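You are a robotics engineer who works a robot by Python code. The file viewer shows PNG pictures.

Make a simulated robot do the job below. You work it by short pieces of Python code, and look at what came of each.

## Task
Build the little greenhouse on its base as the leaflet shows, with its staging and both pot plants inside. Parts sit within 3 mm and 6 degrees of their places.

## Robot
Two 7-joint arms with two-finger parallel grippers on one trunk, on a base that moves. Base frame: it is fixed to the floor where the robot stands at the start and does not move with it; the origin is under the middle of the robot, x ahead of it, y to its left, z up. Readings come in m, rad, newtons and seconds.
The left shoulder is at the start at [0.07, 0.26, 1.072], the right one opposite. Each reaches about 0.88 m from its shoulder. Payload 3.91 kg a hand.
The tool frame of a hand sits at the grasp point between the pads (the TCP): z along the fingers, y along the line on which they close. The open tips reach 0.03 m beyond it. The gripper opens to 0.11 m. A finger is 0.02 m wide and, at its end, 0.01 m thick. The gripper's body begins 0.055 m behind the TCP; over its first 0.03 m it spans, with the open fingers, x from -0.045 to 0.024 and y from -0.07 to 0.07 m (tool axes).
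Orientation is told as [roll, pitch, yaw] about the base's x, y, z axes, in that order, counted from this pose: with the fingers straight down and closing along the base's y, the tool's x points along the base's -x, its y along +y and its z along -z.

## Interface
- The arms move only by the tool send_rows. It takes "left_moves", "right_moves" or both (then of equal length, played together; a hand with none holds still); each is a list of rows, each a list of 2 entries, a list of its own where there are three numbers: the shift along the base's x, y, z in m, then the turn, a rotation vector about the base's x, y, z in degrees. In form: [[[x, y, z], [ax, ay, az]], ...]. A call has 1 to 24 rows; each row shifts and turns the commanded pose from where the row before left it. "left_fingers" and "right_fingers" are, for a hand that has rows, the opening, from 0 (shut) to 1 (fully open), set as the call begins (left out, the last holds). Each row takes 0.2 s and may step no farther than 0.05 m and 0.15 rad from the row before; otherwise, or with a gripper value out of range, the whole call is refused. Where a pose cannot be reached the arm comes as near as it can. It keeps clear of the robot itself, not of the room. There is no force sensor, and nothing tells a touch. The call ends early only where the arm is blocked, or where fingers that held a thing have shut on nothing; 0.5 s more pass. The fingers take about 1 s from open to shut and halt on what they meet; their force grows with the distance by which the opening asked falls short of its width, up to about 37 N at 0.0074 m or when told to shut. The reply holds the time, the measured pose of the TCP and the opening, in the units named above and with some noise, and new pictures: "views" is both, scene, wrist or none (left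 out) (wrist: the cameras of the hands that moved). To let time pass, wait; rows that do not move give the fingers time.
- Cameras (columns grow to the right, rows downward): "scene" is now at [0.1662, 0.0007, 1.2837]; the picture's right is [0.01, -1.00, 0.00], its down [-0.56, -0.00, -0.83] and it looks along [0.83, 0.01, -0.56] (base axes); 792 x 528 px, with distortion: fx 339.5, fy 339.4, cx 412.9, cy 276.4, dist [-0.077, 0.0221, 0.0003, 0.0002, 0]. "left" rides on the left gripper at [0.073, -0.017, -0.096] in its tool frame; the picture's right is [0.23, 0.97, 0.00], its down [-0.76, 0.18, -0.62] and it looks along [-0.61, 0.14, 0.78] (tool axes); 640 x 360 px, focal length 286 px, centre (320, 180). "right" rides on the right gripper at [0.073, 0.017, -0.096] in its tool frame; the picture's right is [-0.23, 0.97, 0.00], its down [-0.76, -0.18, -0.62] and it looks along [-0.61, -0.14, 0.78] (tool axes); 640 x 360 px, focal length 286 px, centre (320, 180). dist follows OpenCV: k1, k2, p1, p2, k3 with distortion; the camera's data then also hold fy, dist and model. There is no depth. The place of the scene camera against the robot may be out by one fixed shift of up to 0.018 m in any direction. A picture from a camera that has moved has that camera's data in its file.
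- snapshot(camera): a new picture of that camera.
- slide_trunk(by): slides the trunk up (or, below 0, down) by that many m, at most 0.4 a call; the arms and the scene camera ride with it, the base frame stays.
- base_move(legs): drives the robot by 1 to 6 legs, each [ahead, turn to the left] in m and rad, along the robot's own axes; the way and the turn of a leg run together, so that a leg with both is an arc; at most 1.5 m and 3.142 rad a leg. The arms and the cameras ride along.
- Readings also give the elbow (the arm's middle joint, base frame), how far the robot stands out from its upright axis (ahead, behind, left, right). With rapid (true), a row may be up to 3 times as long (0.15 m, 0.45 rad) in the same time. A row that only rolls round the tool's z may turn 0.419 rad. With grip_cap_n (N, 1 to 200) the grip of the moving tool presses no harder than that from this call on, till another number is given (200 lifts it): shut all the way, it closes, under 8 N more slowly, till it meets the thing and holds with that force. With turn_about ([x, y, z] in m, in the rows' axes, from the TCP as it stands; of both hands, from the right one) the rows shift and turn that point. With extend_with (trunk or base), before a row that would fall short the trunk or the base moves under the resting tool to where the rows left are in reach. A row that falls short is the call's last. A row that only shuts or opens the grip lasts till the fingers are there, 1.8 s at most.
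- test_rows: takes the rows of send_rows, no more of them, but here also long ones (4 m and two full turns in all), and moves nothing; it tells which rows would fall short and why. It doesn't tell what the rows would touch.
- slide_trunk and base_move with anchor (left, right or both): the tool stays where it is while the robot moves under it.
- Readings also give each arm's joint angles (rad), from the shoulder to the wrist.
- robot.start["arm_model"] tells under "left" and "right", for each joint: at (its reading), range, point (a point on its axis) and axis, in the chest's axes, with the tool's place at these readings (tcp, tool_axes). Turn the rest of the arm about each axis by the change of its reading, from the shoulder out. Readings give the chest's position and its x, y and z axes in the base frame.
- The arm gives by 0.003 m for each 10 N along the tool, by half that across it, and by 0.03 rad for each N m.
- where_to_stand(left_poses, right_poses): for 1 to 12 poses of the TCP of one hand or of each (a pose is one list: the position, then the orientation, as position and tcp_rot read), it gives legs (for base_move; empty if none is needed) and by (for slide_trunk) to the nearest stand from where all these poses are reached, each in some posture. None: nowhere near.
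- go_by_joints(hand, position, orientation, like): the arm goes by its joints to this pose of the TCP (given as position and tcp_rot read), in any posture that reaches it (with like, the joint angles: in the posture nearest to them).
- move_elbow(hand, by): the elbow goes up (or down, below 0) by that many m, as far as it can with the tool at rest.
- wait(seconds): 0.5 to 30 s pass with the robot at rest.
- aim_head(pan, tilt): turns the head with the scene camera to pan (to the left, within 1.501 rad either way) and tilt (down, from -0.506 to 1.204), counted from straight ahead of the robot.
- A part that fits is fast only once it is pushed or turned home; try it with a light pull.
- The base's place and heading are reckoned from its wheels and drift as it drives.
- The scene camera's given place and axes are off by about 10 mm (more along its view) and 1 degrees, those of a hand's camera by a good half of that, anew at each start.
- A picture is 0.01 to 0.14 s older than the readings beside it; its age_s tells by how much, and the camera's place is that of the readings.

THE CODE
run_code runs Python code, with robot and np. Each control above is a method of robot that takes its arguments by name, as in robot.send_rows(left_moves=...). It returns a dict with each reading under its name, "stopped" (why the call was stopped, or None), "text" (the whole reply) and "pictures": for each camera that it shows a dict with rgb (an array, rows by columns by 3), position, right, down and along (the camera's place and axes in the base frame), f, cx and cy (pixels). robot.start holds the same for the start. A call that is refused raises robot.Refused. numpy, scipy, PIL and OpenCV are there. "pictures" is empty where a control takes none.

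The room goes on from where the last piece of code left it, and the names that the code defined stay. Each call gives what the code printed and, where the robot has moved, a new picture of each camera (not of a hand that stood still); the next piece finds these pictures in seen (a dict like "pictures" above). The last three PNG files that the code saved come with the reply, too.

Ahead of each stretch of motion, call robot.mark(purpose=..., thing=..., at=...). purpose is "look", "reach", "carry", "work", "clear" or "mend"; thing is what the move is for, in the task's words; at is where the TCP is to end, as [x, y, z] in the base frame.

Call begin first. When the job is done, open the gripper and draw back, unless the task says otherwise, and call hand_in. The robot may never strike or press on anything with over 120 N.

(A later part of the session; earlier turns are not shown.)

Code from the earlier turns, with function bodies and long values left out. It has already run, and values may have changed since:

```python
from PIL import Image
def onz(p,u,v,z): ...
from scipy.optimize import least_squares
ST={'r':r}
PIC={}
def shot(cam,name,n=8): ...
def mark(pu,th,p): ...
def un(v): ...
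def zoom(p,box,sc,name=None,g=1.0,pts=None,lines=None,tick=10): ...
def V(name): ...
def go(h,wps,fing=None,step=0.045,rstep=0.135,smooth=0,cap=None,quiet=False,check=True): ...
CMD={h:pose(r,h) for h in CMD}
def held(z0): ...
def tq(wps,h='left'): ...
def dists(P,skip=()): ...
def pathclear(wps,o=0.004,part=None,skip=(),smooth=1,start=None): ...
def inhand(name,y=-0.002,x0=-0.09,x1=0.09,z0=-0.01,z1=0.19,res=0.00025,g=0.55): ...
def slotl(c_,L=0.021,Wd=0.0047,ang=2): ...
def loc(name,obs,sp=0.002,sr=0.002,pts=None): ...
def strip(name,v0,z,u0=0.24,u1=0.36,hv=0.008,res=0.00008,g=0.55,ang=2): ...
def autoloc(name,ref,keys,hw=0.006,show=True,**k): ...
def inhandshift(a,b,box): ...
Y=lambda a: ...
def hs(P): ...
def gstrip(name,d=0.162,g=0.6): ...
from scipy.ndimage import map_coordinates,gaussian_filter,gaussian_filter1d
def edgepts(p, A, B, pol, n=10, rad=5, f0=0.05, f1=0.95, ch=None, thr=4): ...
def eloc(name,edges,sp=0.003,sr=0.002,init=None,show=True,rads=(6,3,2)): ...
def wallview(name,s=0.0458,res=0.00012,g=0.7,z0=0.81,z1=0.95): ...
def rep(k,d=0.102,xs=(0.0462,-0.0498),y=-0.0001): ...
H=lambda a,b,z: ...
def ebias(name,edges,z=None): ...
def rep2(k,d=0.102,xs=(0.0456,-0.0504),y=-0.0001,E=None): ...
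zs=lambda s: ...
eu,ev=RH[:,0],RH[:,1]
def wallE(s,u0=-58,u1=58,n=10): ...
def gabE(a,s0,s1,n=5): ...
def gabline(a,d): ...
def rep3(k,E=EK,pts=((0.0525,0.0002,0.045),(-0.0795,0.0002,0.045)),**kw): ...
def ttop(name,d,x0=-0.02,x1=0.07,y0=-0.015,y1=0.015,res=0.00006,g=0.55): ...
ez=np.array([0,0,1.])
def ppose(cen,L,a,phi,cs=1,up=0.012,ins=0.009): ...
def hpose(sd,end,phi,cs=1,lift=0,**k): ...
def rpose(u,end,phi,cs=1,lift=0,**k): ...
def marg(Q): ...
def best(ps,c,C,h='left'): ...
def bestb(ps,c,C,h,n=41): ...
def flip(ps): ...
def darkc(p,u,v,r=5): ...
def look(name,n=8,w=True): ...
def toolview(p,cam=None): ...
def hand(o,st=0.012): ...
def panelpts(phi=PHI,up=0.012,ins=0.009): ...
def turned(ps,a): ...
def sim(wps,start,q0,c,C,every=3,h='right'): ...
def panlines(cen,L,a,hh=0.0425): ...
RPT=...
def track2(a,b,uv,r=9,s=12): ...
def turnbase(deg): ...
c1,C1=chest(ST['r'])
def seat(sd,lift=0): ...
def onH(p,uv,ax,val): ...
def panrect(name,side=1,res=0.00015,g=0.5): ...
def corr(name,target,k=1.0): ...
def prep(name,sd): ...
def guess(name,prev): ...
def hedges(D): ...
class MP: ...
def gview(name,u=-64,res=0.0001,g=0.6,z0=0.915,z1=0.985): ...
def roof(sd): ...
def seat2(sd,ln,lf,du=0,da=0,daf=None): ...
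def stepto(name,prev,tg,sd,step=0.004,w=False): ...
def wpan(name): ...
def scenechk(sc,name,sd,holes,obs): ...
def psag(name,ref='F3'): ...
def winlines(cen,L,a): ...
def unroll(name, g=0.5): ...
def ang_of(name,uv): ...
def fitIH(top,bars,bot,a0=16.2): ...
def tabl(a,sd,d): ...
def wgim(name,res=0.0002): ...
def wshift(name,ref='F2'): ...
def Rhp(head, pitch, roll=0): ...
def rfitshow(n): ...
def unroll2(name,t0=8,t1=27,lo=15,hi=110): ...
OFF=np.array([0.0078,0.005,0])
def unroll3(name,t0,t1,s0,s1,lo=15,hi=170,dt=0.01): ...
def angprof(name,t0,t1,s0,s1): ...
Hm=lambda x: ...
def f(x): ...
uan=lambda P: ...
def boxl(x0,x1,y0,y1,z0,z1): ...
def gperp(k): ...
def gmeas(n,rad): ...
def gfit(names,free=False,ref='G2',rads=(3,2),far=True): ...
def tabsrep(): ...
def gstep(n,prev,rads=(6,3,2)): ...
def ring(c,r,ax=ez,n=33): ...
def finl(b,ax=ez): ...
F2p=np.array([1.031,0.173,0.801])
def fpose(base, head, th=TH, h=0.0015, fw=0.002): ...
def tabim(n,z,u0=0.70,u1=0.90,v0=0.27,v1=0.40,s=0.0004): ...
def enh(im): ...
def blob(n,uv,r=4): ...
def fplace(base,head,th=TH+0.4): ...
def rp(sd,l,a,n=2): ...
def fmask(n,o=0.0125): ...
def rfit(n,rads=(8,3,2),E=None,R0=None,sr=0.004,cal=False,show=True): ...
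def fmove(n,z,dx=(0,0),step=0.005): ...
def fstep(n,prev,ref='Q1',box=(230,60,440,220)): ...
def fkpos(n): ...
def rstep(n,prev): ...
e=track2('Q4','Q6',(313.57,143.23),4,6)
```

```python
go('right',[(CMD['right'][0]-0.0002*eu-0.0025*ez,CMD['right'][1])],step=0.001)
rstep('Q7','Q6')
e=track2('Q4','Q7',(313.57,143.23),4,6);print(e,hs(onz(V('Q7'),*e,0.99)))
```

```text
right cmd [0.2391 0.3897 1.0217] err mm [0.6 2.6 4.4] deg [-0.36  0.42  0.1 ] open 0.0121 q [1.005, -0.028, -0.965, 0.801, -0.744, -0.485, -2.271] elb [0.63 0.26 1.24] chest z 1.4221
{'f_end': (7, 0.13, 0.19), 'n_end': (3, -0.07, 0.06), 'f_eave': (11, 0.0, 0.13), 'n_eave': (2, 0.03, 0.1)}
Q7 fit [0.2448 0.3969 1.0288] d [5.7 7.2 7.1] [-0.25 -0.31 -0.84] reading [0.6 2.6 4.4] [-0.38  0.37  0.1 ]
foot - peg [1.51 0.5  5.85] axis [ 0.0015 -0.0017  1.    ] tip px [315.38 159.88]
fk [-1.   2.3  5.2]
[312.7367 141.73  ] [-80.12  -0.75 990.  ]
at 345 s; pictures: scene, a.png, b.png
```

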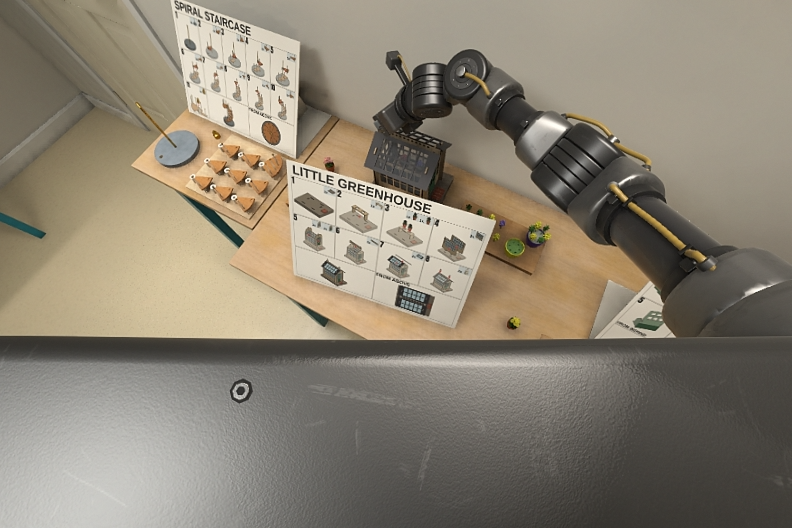

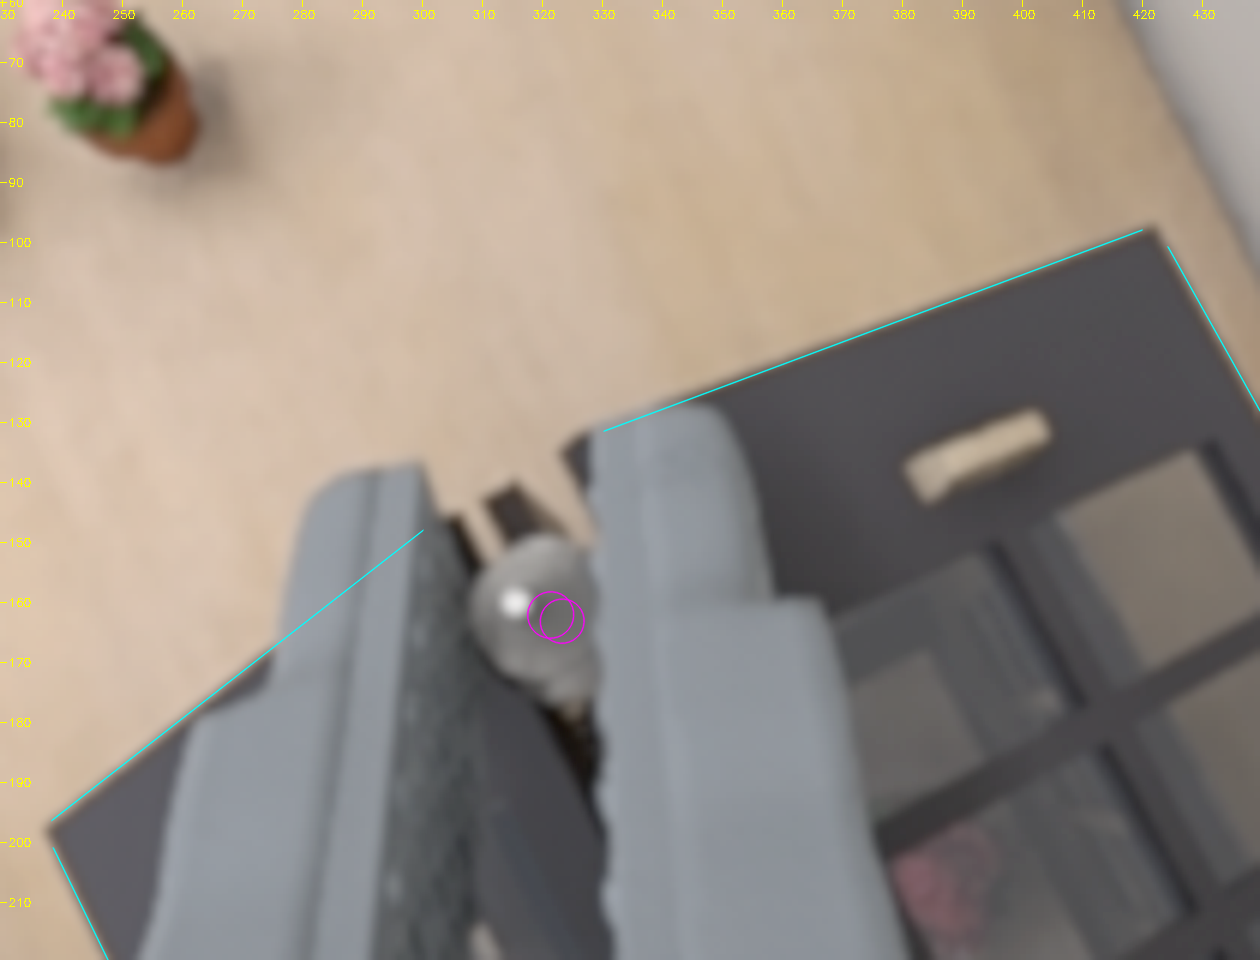

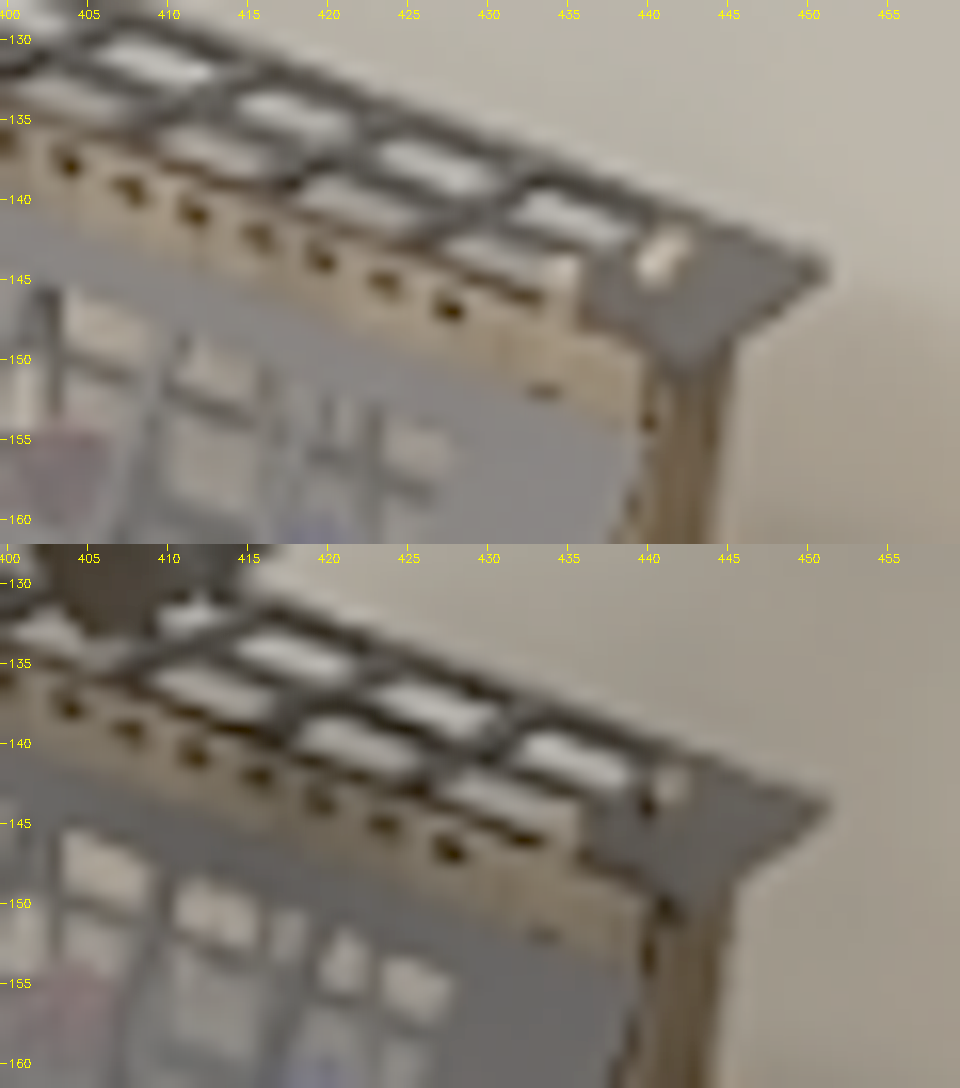

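```python
p0,R0_=CMD['right'];back=-un(R0_[:,2]*[1,1,0])
mark('clear','first finial',p0+0.045*ez+0.07*back)
go('right',[(p0+0.0025*ez,R0_)],step=0.002)
go('right',[CMD['right']],fing=0.026)
look('Q8',12,w=False);sc=shot('scene','scQ8',12)
zoom(PIC['Q8'],(260,100,390,220),8,'a.png',0.7)
Image.fromarray(np.vstack([zoom(PIC[k],(400,128,460,162),16,None,0.6,tick=5) for k in('scG6','scQ8')])).save('b.png')
g2,Rg2=fpose(F2p,90);hov2=g2-0.055*Rg2[:,2]
wE0=[(p0+0.024*ez+0.012*back,R0_),(p0+0.045*ez+0.07*back,R0_)]
wE=[((0.50,0.375,1.08),Rhp(155,48)),((0.68,0.29,1.03),Rhp(122,48)),((0.84,0.16,0.96),Rhp(97,48)),((0.98,0.115,0.91),Rhp(90,50)),(hov2,Rg2)]
qe=sim(wE0+wE+[(g2,Rg2)],CMD['right'],ST['r']['right_joint angles'],c1,C1,every=2)
print(tq(wE0+wE+[(g2,Rg2)],'right'));pathclear(wE,0.026,start=wE0[-1])
```

```text
right cmd [0.2391 0.3897 1.0242] err mm [1.1 2.3 2.1] deg [-0.4   0.25  0.1 ] open 0.0121 q [1.005, -0.026, -0.965, 0.808, -0.745, -0.49, -2.267] elb [0.63 0.26 1.23] chest z 1.422
right cmd [0.2391 0.3897 1.0242] err mm [-0.3  2.6  1.2] deg [-0.43  0.14  0.1 ] open 0.0259 q [1.005, -0.028, -0.965, 0.806, -0.747, -0.49, -2.267] elb [0.63 0.26 1.23] chest z 1.423
worst 0.0 22
[ 0.95  0.08 -0.93  1.09 -0.86 -0.61 -2.14] elb [0.67 0.27 1.22] wr [0.39 0.35 1.19] clr [0.114]
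[ 0.85  0.28 -0.83  1.48 -1.05 -0.72 -1.91] elb [0.75 0.28 1.19] wr [0.47 0.34 1.21] clr [0.125]
[ 0.76  0.47 -0.77  1.76 -1.12 -0.74 -1.74] elb [0.83 0.28 1.19] wr [0.56 0.33 1.22] clr [0.107]
[ 0.62  0.66 -0.73  2.02 -1.11 -0.8  -1.56] elb [0.91 0.27 1.18] wr [0.64 0.3  1.21] clr [0.105]
[ 0.41  0.8  -0.7   2.24 -1.03 -1.03 -1.38] elb [0.98 0.23 1.18] wr [0.7  0.24 1.19] clr [0.125]
[-0.14  0.73 -0.33  2.37 -0.57 -1.22 -1.86] elb [1.03 0.09 1.13] wr [0.75 0.18 1.17] clr [0.161]
[-0.57  0.06  0.24  2.42 -0.38 -1.09 -2.72] elb [ 0.92 -0.16  1.09] wr [0.79 0.12 1.14] clr [0.213]
[-0.78 -0.14  0.38  2.39 -0.28 -0.85 -2.87] elb [ 0.89 -0.25  1.13] wr [0.84 0.06 1.11] clr [0.248]
[-0.93 -0.09  0.45  2.28 -0.24 -0.64 -2.75] elb [ 0.93 -0.27  1.17] wr [0.9  0.02 1.09] clr [0.278]
[-0.94 -0.11  0.69  2.11 -0.44 -0.46 -2.64] elb [ 0.93 -0.28  1.18] wr [ 0.97 -0.    1.06] clr [0.295]
[-0.83 -0.04  0.81  1.85 -0.53 -0.32 -2.68] elb [ 0.95 -0.24  1.15] wr [1.02 0.01 1.01] clr [0.284]
[-0.78  0.04  0.74  1.71 -0.45 -0.29 -2.7 ] elb [ 0.96 -0.21  1.14] wr [1.03 0.04 0.98] clr [0.265]
ok
  clear rack 30.5 at [1.031 0.124 0.874]
  clear fin2 31.5 at [1.031 0.124 0.874]
  clear leaf 31.9 at [0.56  0.347 1.063]
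  clear hridge 38.1 at [0.317 0.372 1.067]
at 346 s; pictures: scene, right, a.png, b.png
```

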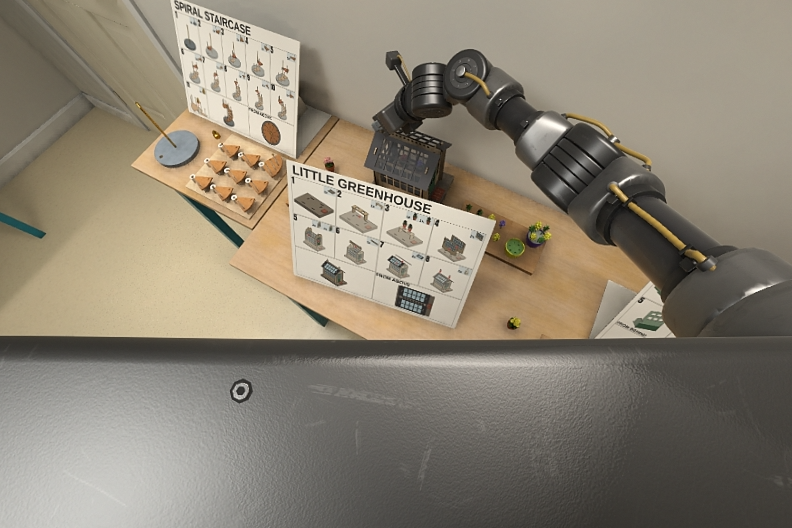

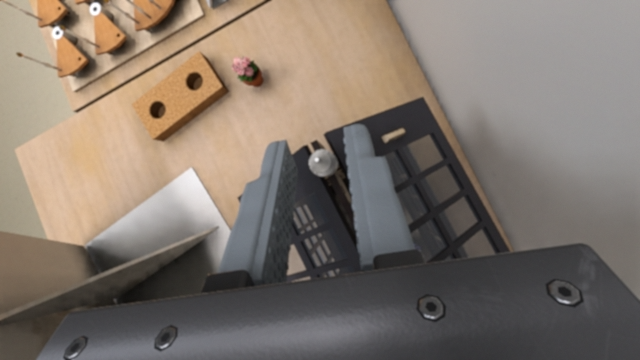

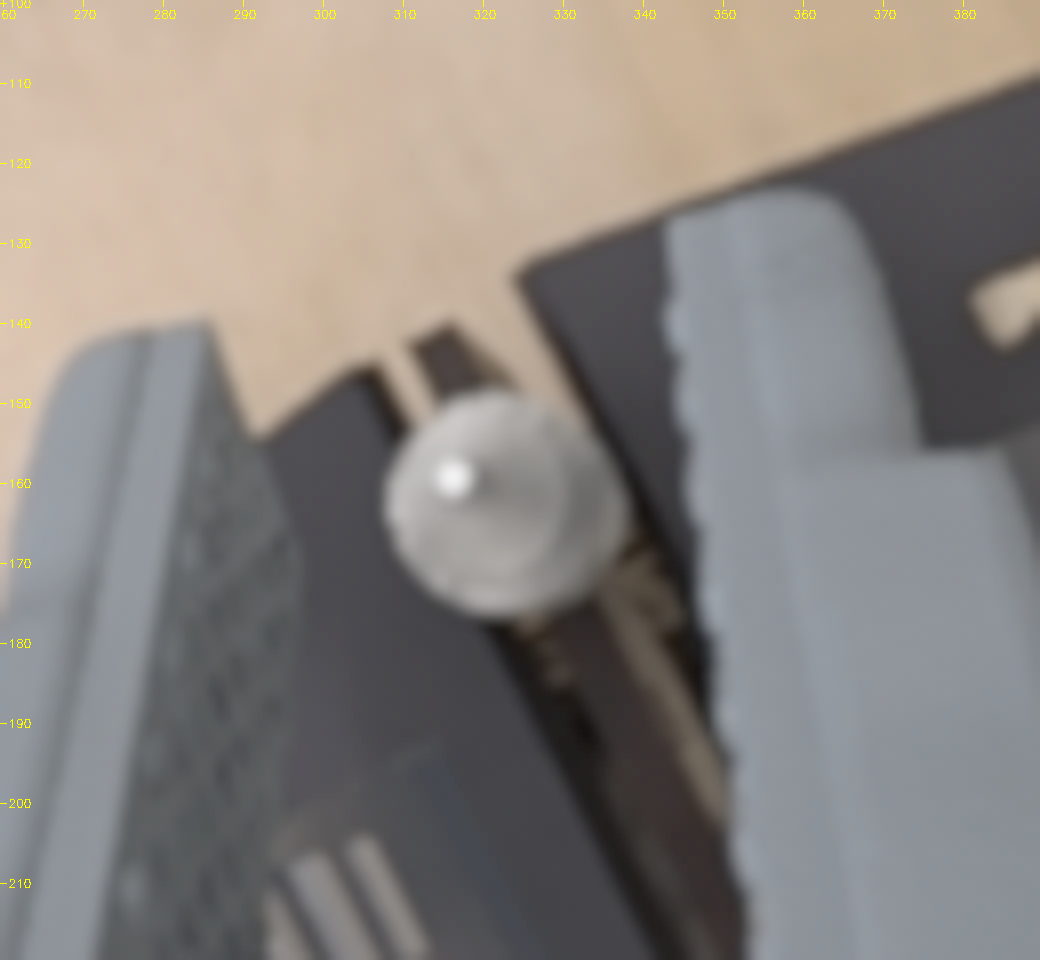

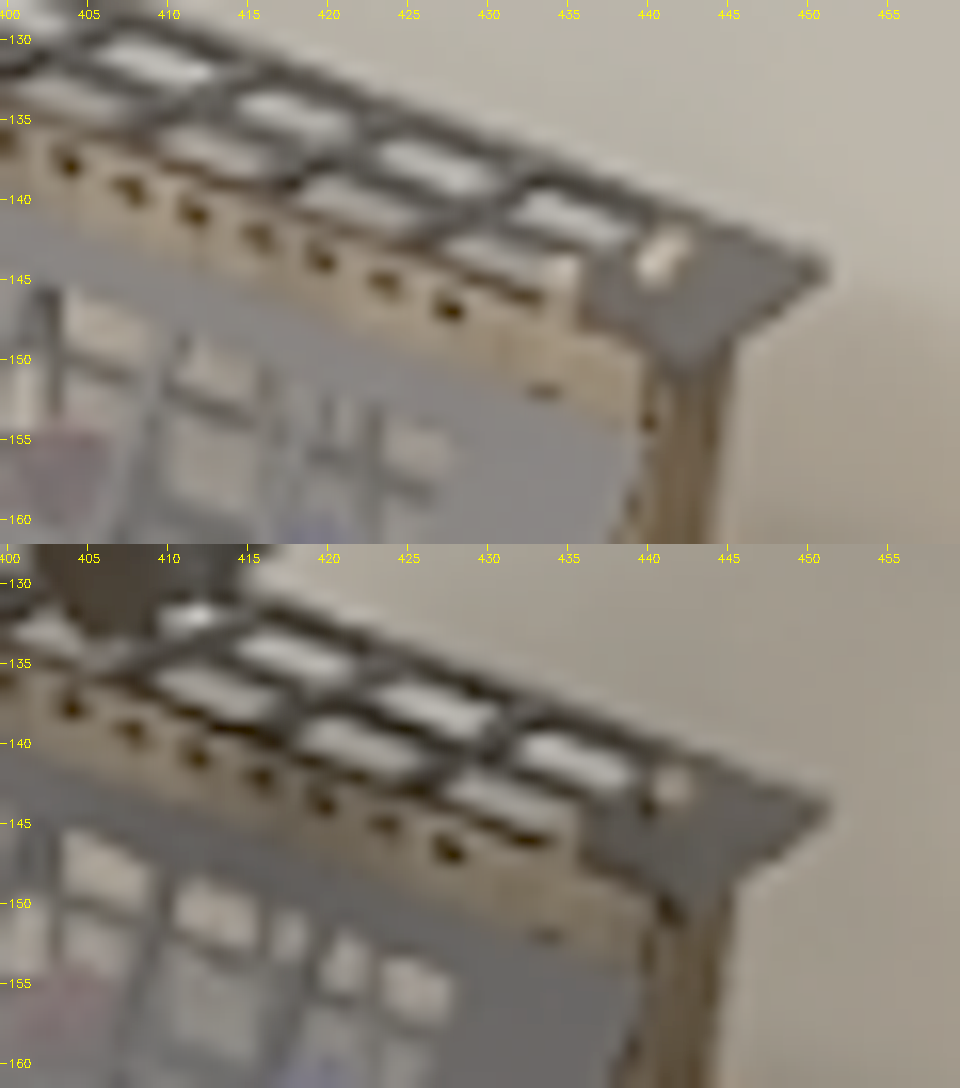

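```python
wE0=[(p0+0.024*ez+0.012*back,R0_),(p0+0.045*ez+0.03*back+0.05*eu,R0_)]
wE=[((0.50,0.385,1.07),Rhp(158,44)),((0.68,0.31,1.0),Rhp(125,40)),((0.81,0.175,0.925),Rhp(102,36)),((0.96,0.125,0.895),Rhp(92,44)),(hov2,Rg2)]
qe=sim(wE0+wE+[(g2,Rg2)],CMD['right'],ST['r']['right_joint angles'],c1,C1,every=2)
print(tq(wE0+wE+[(g2,Rg2)],'right'));pathclear(wE,0.026,start=wE0[-1])
mark('clear','first finial',wE0[-1][0])
go('right',wE0,step=0.018,smooth=1)
look('Q9',16,w=False);sc=shot('scene','scQ9',16);guess('Q9','Q5')
zoom(PIC['Q9'],(230,40,350,150),9,'a.png',0.7)
zoom(sc,(355,100,460,200),10,'b.png',0.7)
```

```text
worst 0.0 22
[ 0.96  0.08 -0.93  1.07 -0.86 -0.6  -2.15] elb [0.67 0.27 1.22] wr [0.39 0.36 1.19] clr [0.116]
[ 0.86  0.29 -0.84  1.45 -1.01 -0.67 -1.97] elb [0.75 0.29 1.2 ] wr [0.48 0.35 1.21] clr [0.128]
[ 0.72  0.5  -0.75  1.74 -1.01 -0.67 -1.89] elb [0.84 0.28 1.18] wr [0.57 0.34 1.21] clr [0.1]
[ 0.51  0.69 -0.68  1.97 -0.87 -0.73 -1.86] elb [0.93 0.24 1.17] wr [0.65 0.31 1.19] clr [0.104]
[ 0.16  0.79 -0.6   2.15 -0.46 -0.91 -2.03] elb [1.01 0.17 1.15] wr [0.71 0.25 1.15] clr [0.116]
[-0.25  0.73 -0.49  2.23  0.19 -0.92 -2.54] elb [1.05 0.06 1.13] wr [0.76 0.18 1.12] clr [0.157]
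[-0.52  0.61 -0.5   2.23  0.63 -0.72 -2.87] elb [ 1.06 -0.04  1.13] wr [0.8  0.11 1.08] clr [0.2]
[-0.68  0.58 -0.6   2.16  0.91 -0.47 -2.88] elb [ 1.07 -0.09  1.15] wr [0.84 0.04 1.05] clr [0.256]
[-0.81  0.68 -0.63  2.09  1.   -0.4  -2.66] elb [ 1.11 -0.09  1.19] wr [0.89 0.01 1.03] clr [0.287]
[-0.87  0.86 -0.75  1.98  1.11 -0.41 -2.35] elb [ 1.14 -0.05  1.23] wr [ 0.96 -0.01  1.03] clr [0.303]
[-0.81  1.02 -0.86  1.8   1.   -0.46 -1.96] elb [1.16 0.01 1.26] wr [1.02 0.01 1.01] clr [0.283]
[-0.73  1.   -0.85  1.67  0.88 -0.43 -1.87] elb [1.15 0.01 1.24] wr [1.03 0.04 0.98] clr [0.265]
ok
  clear rack 30.5 at [1.031 0.124 0.874]
  clear fin2 31.5 at [1.031 0.124 0.874]
  clear hridge 37.6 at [0.328 0.384 1.067]
  clear leaf 39.8 at [0.543 0.366 1.053]
right cmd [0.3181 0.3838 1.0667] err mm [1.4 2.2 1.4] deg [-0.39  0.31 -0.02] open 0.0259 q [0.913, 0.197, -0.845, 1.29, -1.0, -0.651, -2.04] elb [0.71 0.29 1.21] chest z 1.4219
at 348 s; pictures: scene, right, a.png, b.png
```

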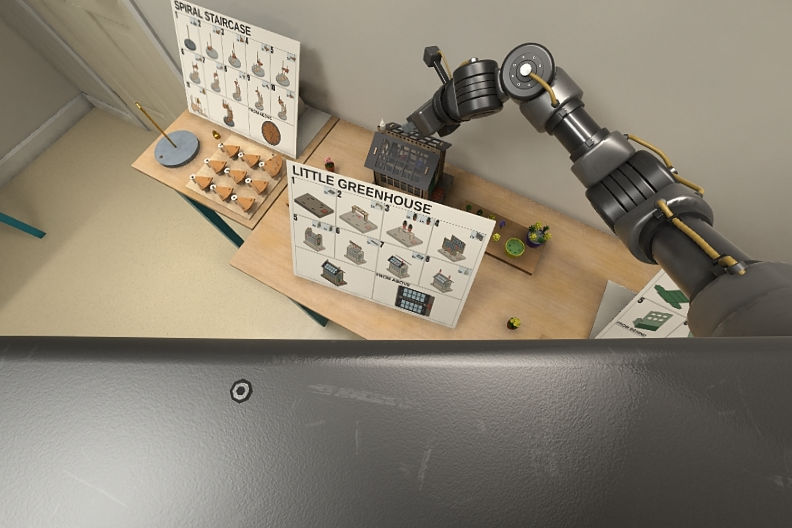

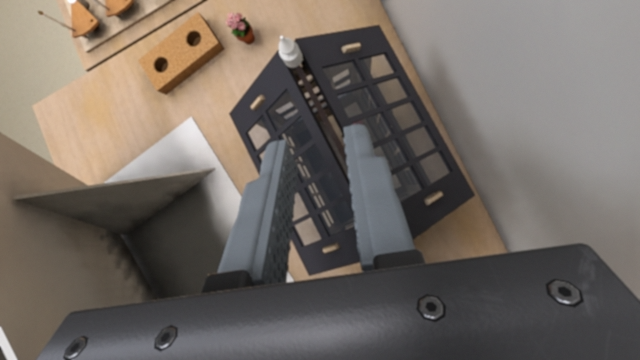

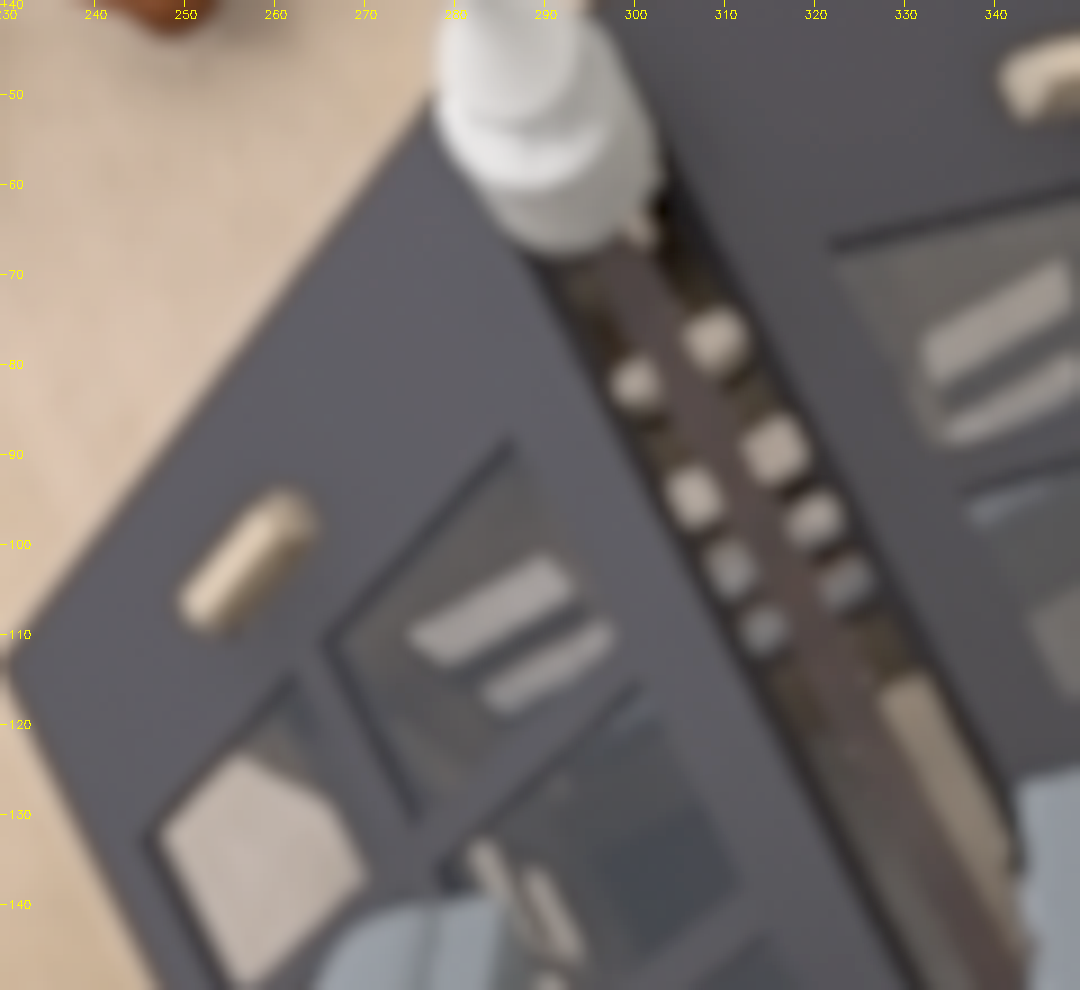

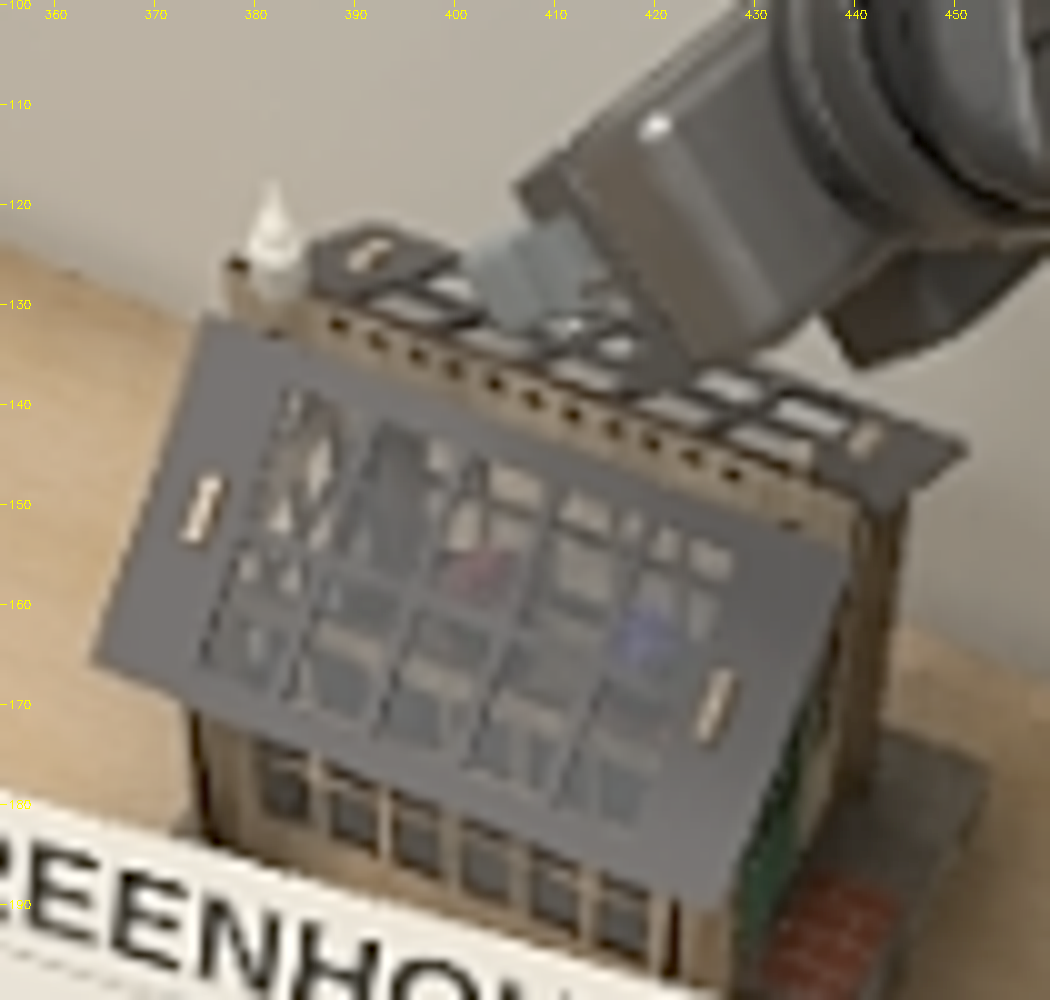

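```python
mark('reach','second finial',g2)
go('right',wE,smooth=1)
p=look('T1',16)
zoom(V('T1'),(240,40,400,200),6,'a.png',0.8,lines=[finl(F2p)])
zoom(V('T1'),(0,40,320,300),4,'b.png',0.8,pts=np.array([RPT[k] for k in('k2','k3','k5')]),tick=20)
```

```text
right cmd [1.031 0.124 0.874] err mm [0.1 1.5 2. ] deg [-0.12  0.4   0.39] open 0.0259 q [-1.143, 0.684, -0.113, 1.876, 0.499, -0.3, -2.187] elb [ 1.14 -0.13  1.27] chest z 1.4215
at 353 s; pictures: scene, right, a.png, b.png
```

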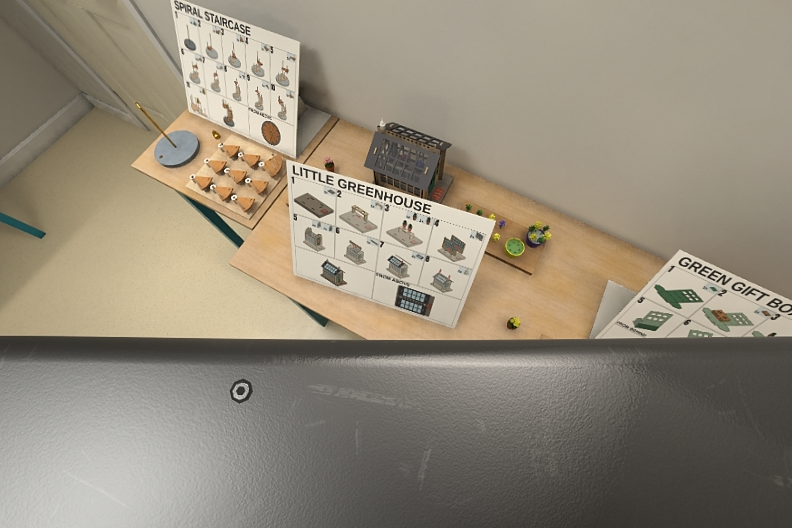

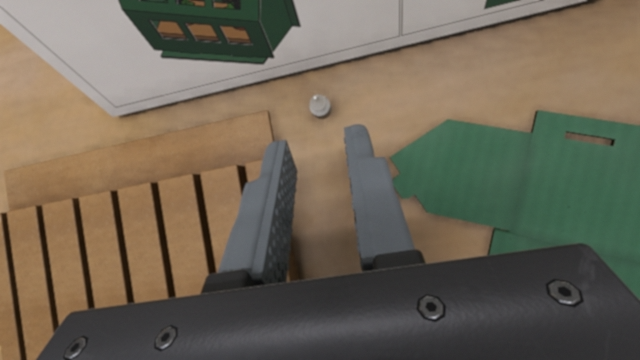

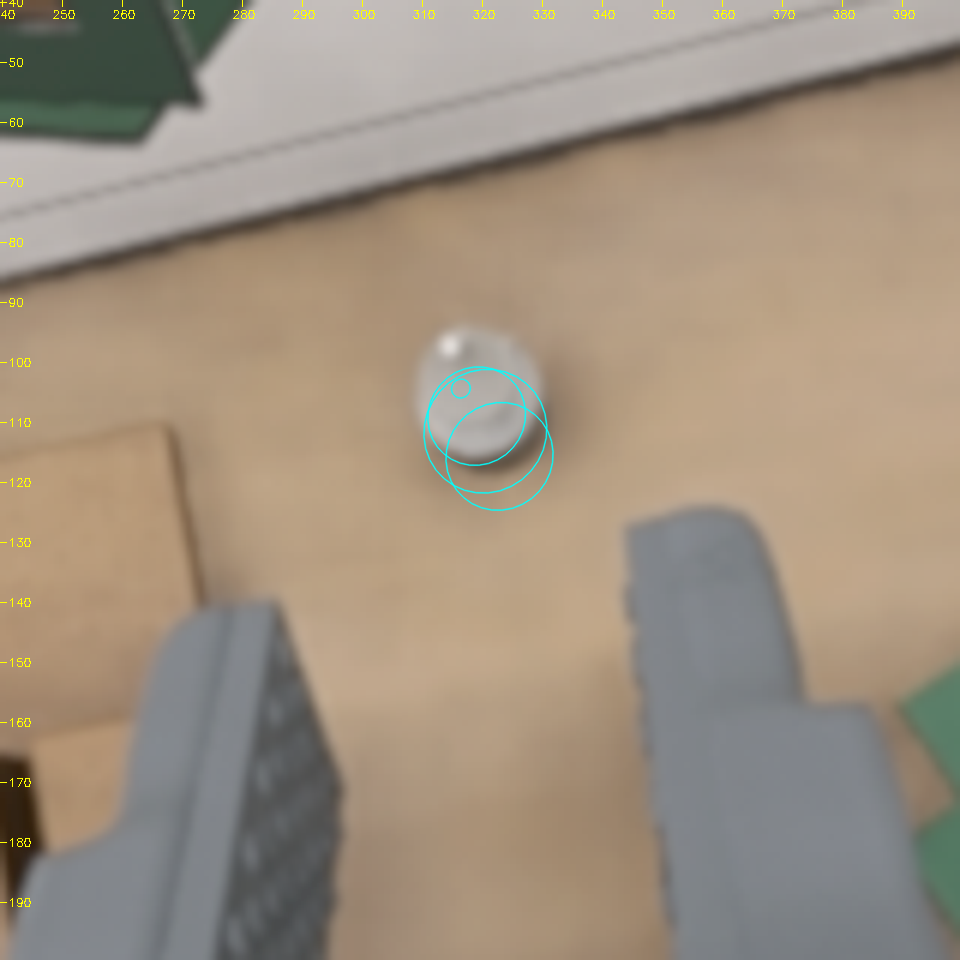

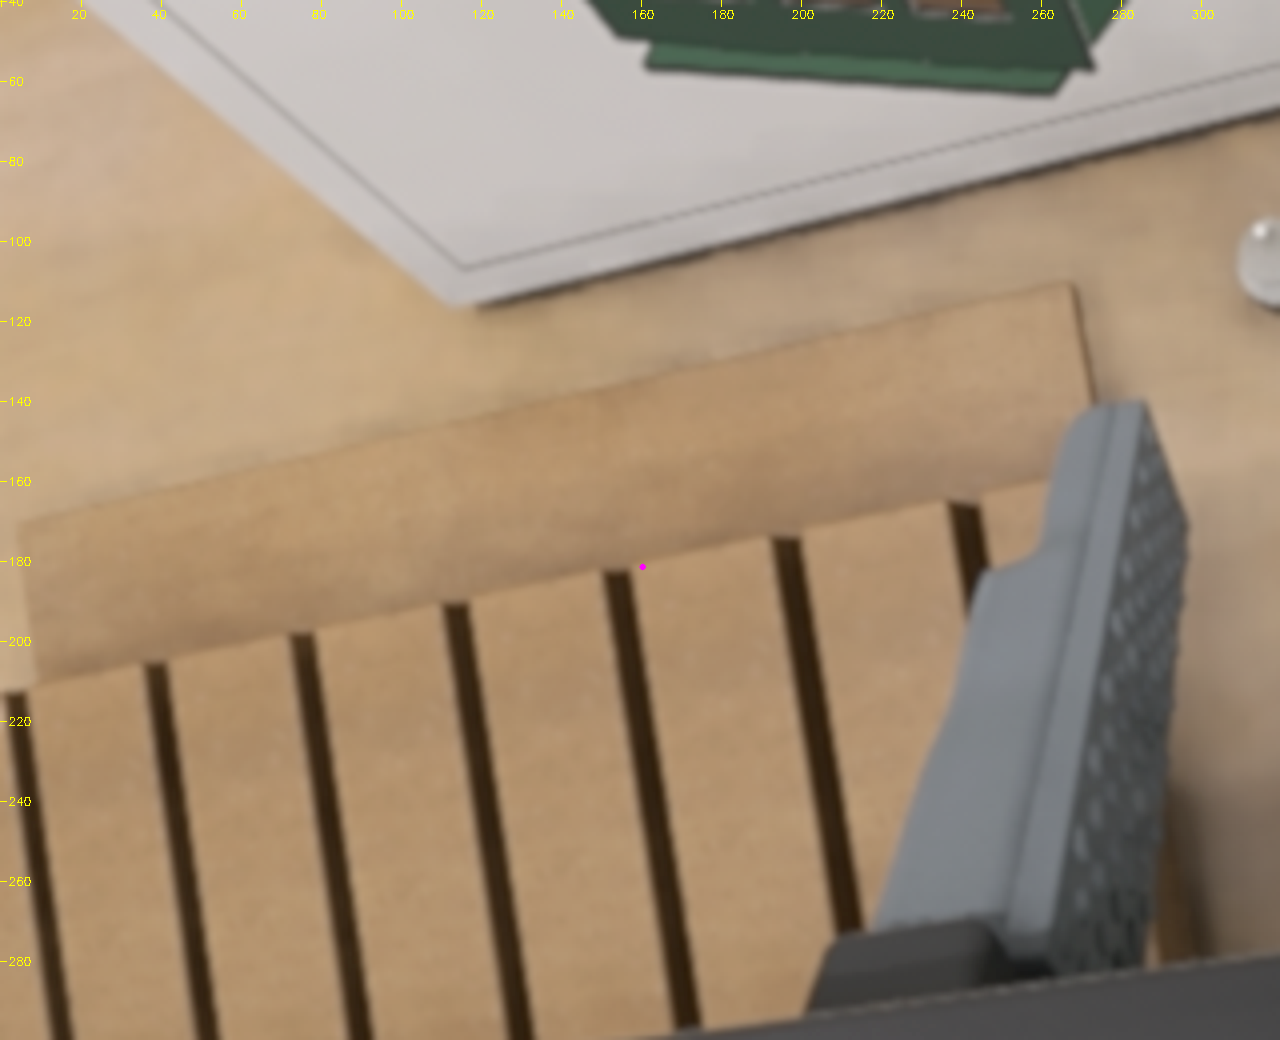

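```python
a1=onz(V('T1'),319.3,105.7,0.812);a2=onz(V('T1'),*blob('T1',(314.5,97.2),3),0.828);print(a1,a2,'leaflet',onz(V('T1'),320,69,0.801))
us=np.array([onz(V('T1'),*u,0.8175) for u in[(0.5,212.5),(36,205),(72,197.7),(110,190),(150,182),(192,173.7),(236.3,164.8)]]);print(np.diff(us[:,0])*1000,us[:,1])
F2c=np.r_[(a1[:2]+a2[:2])/2,0.801]-[0.0003,0.0008,0];g2,Rg2=fpose(F2c,90)
w=[(g2+[0,-0.012,0.02],Rg2),(g2+[0,0,0.006],Rg2)];print(tq(w+[(g2,Rg2),(g2+[-0.01,0,0.04],Rg2)],'right'))
go('right',w,step=0.014)
p=look('T2',16);print('fk',((fkpos('T1')-PIC['T1']['cmd'][0])*1000).round(1),((fkpos('T2')-PIC['T2']['cmd'][0])*1000).round(1))
zoom(V('T2'),(260,100,390,230),8,'a.png',0.8,lines=[finl(F2c)])
```

```text
[1.031  0.1767 0.812 ] [1.0307 0.1773 0.828 ] leaflet [1.0347 0.2041 0.801 ]
[30.7584 29.8809 30.2312 30.4491 30.5544 30.7858] [0.1491 0.1494 0.1495 0.1495 0.1495 0.1495 0.1495]
ok
right cmd [1.0305 0.1625 0.8379] err mm [-1.7  3.   1.3] deg [-0.06  0.31  0.2 ] open 0.0259 q [-0.984, 0.693, -0.14, 1.737, 0.421, -0.302, -2.142] elb [ 1.13 -0.1   1.24] chest z 1.4215
fk [0.3 3.  0.9] [-1.9  3.1  0.3]
at 355 s; pictures: scene, right, a.png
```

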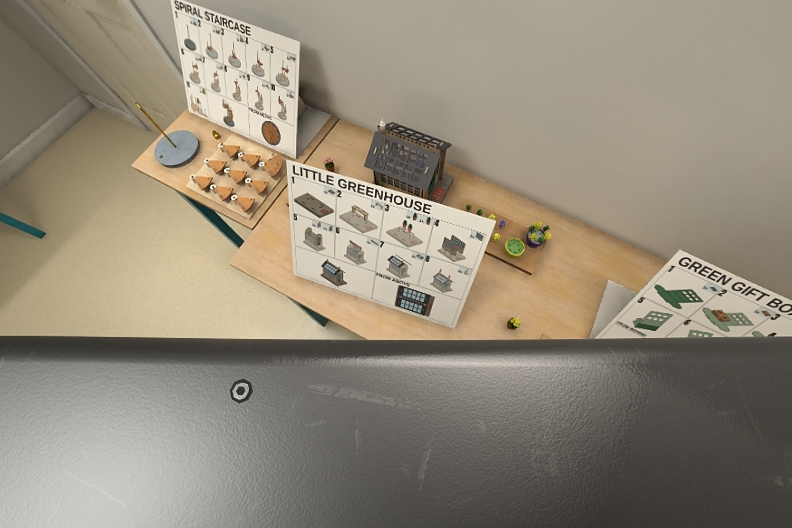

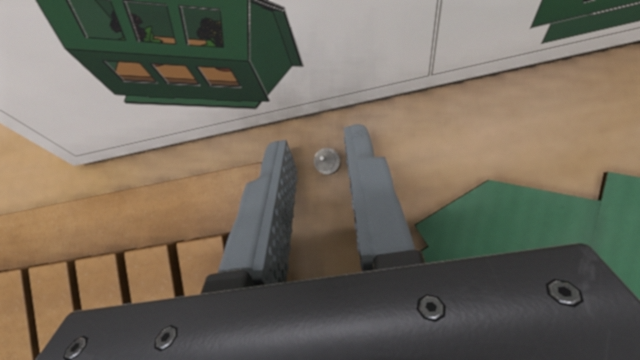

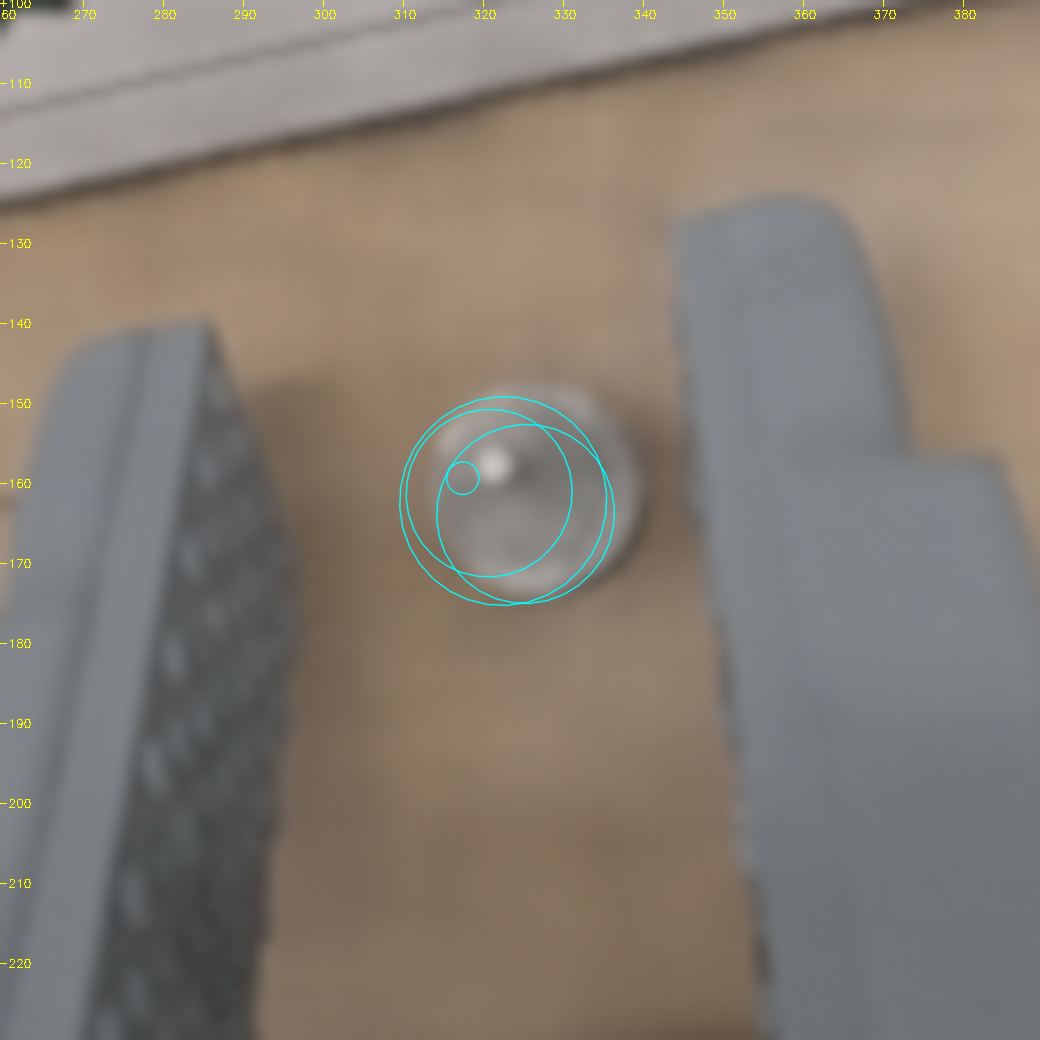

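```python
a1=onz(V('T2'),326.3,160.8,0.812);print(a1-F2c)
go('right',[(CMD['right'][0]+[0.0015,0.0015,-0.005],Rg2)],step=0.002)
p=look('T3',16);print(blob('T3',(316,160),5),'fk',((fkpos('T3')-PIC['T3']['cmd'][0])*1000).round(1))
def circ(n,c,r0=13.6):
    g=PIC[n]['rgb'].astype(float);g=g[...,2]/(g.sum(2)+1);rs=np.arange(r0-4,r0+4,0.05);P=[]
    for t in np.radians(np.arange(70,291,5)):
        pr=map_coordinates(g,[c[1]+rs*np.sin(t),c[0]+rs*np.cos(t)],order=1);d=gaussian_filter1d(pr,14,order=1,mode='nearest');r=rs[d.argmin()];P.append((c[0]+r*np.cos(t),c[1]+r*np.sin(t)))
    P=np.array(P);so=least_squares(lambda x:np.linalg.norm(P-x[:2],axis=1)-x[2],[*c,r0],loss='soft_l1',f_scale=0.3);return so.x.round(2)
t3=blob('T3',(316,160),5)
print(circ('P2',(321.5,164.8)),circ('P3',(321,163)),circ('T2',(326.3,160.8)),circ('T3',t3+[6,2.5]))
Image.fromarray(np.hstack([zoom(PIC[k],(280,120,360,200),8,None,0.7) for k in('P3','T3')])).save('a.png')
```

```text
[0.0021 0.0003 0.011 ]
right cmd [1.032  0.164  0.8329] err mm [-0.4  4.2  1.4] deg [-0.06  0.4   0.28] open 0.0259 q [-0.972, 0.693, -0.141, 1.716, 0.414, -0.291, -2.133] elb [ 1.13 -0.1   1.23] chest z 1.4215
[314.87 163.12] fk [-0.5  4.3  1.2]
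[322.1  164.88  13.61] [321.41 163.3   13.95] [326.4  160.64  13.41] [321.05 165.74  13.77]
at 357 s; pictures: scene, right, a.png
```

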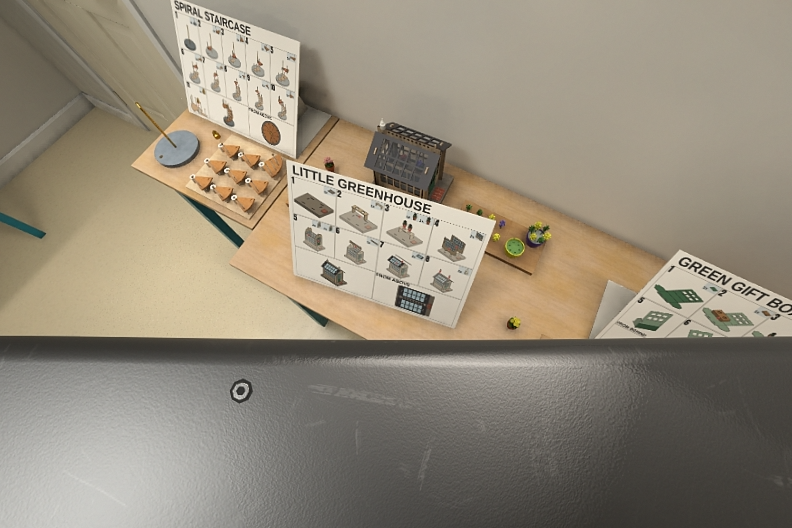

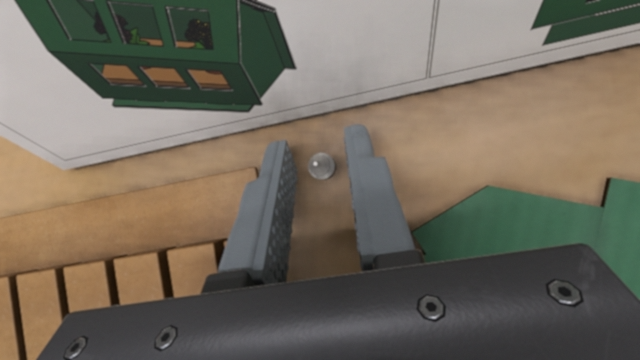

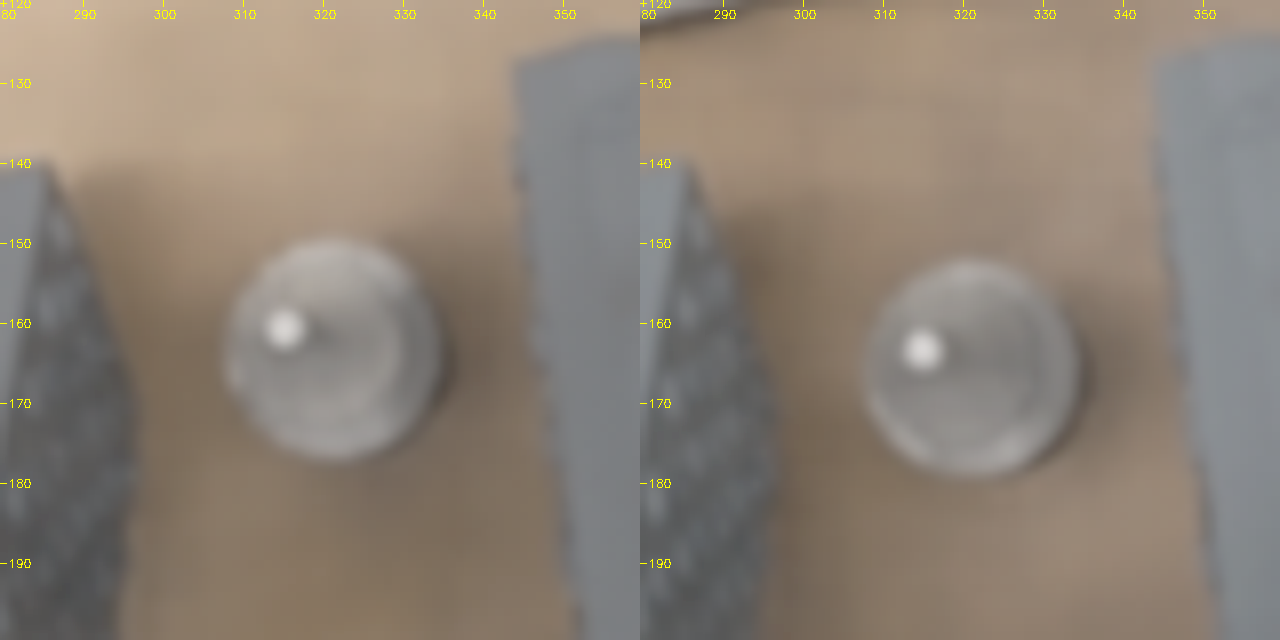

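```python
go('right',[(CMD['right'][0]+[0,-0.0002,-0.0016],Rg2)],step=0.002)
look('T3b',12,w=False);t3=blob('T3b',(315,163),5);print(t3,circ('T3b',t3+[6,2.5]))
go('right',[CMD['right']],fing=0.0,cap=25)
look('T4',16,w=False)
PEG2=H(66,0,0.990);tpeg,Rpeg=fplace(PEG2,182)
mark('carry','second finial',tpeg-OFF)
go('right',[(CMD['right'][0]+[-0.003,-0.008,0.035],Rg2)],step=0.013)
look('T5',16,w=False)
for n in('T4','T5'): print(n,blob(n,(315,163),5))
Image.fromarray(np.hstack([zoom(PIC[k],(290,130,350,200),8,None,0.7) for k in('T3b','T4','T5')])).save('a.png')
```

```text
right cmd [1.032  0.1638 0.8313] err mm [-0.3  4.3  2.2] deg [-0.06  0.31  0.2 ] open 0.0259 q [-0.97, 0.691, -0.143, 1.71, 0.414, -0.288, -2.133] elb [ 1.13 -0.1   1.23] chest z 1.4215
[313.   161.18] [319.36 163.93  13.97]
right cmd [1.032  0.1638 0.8313] err mm [-0.4  4.1  2.1] deg [-0.06  0.31  0.2 ] open 0.0121 q [-0.97, 0.691, -0.143, 1.71, 0.414, -0.286, -2.135] elb [ 1.13 -0.1   1.23] chest z 1.4215
right cmd [1.029  0.1558 0.8663] err mm [-0.7  4.4  3.1] deg [-0.06  0.31  0.26] open 0.012 q [-1.077, 0.723, -0.106, 1.85, 0.452, -0.344, -2.145] elb [ 1.14 -0.1   1.26] chest z 1.4215
T4 [315.03 160.32]
T5 [315.03 160.27]
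at 359 s; pictures: scene, right, a.png
```

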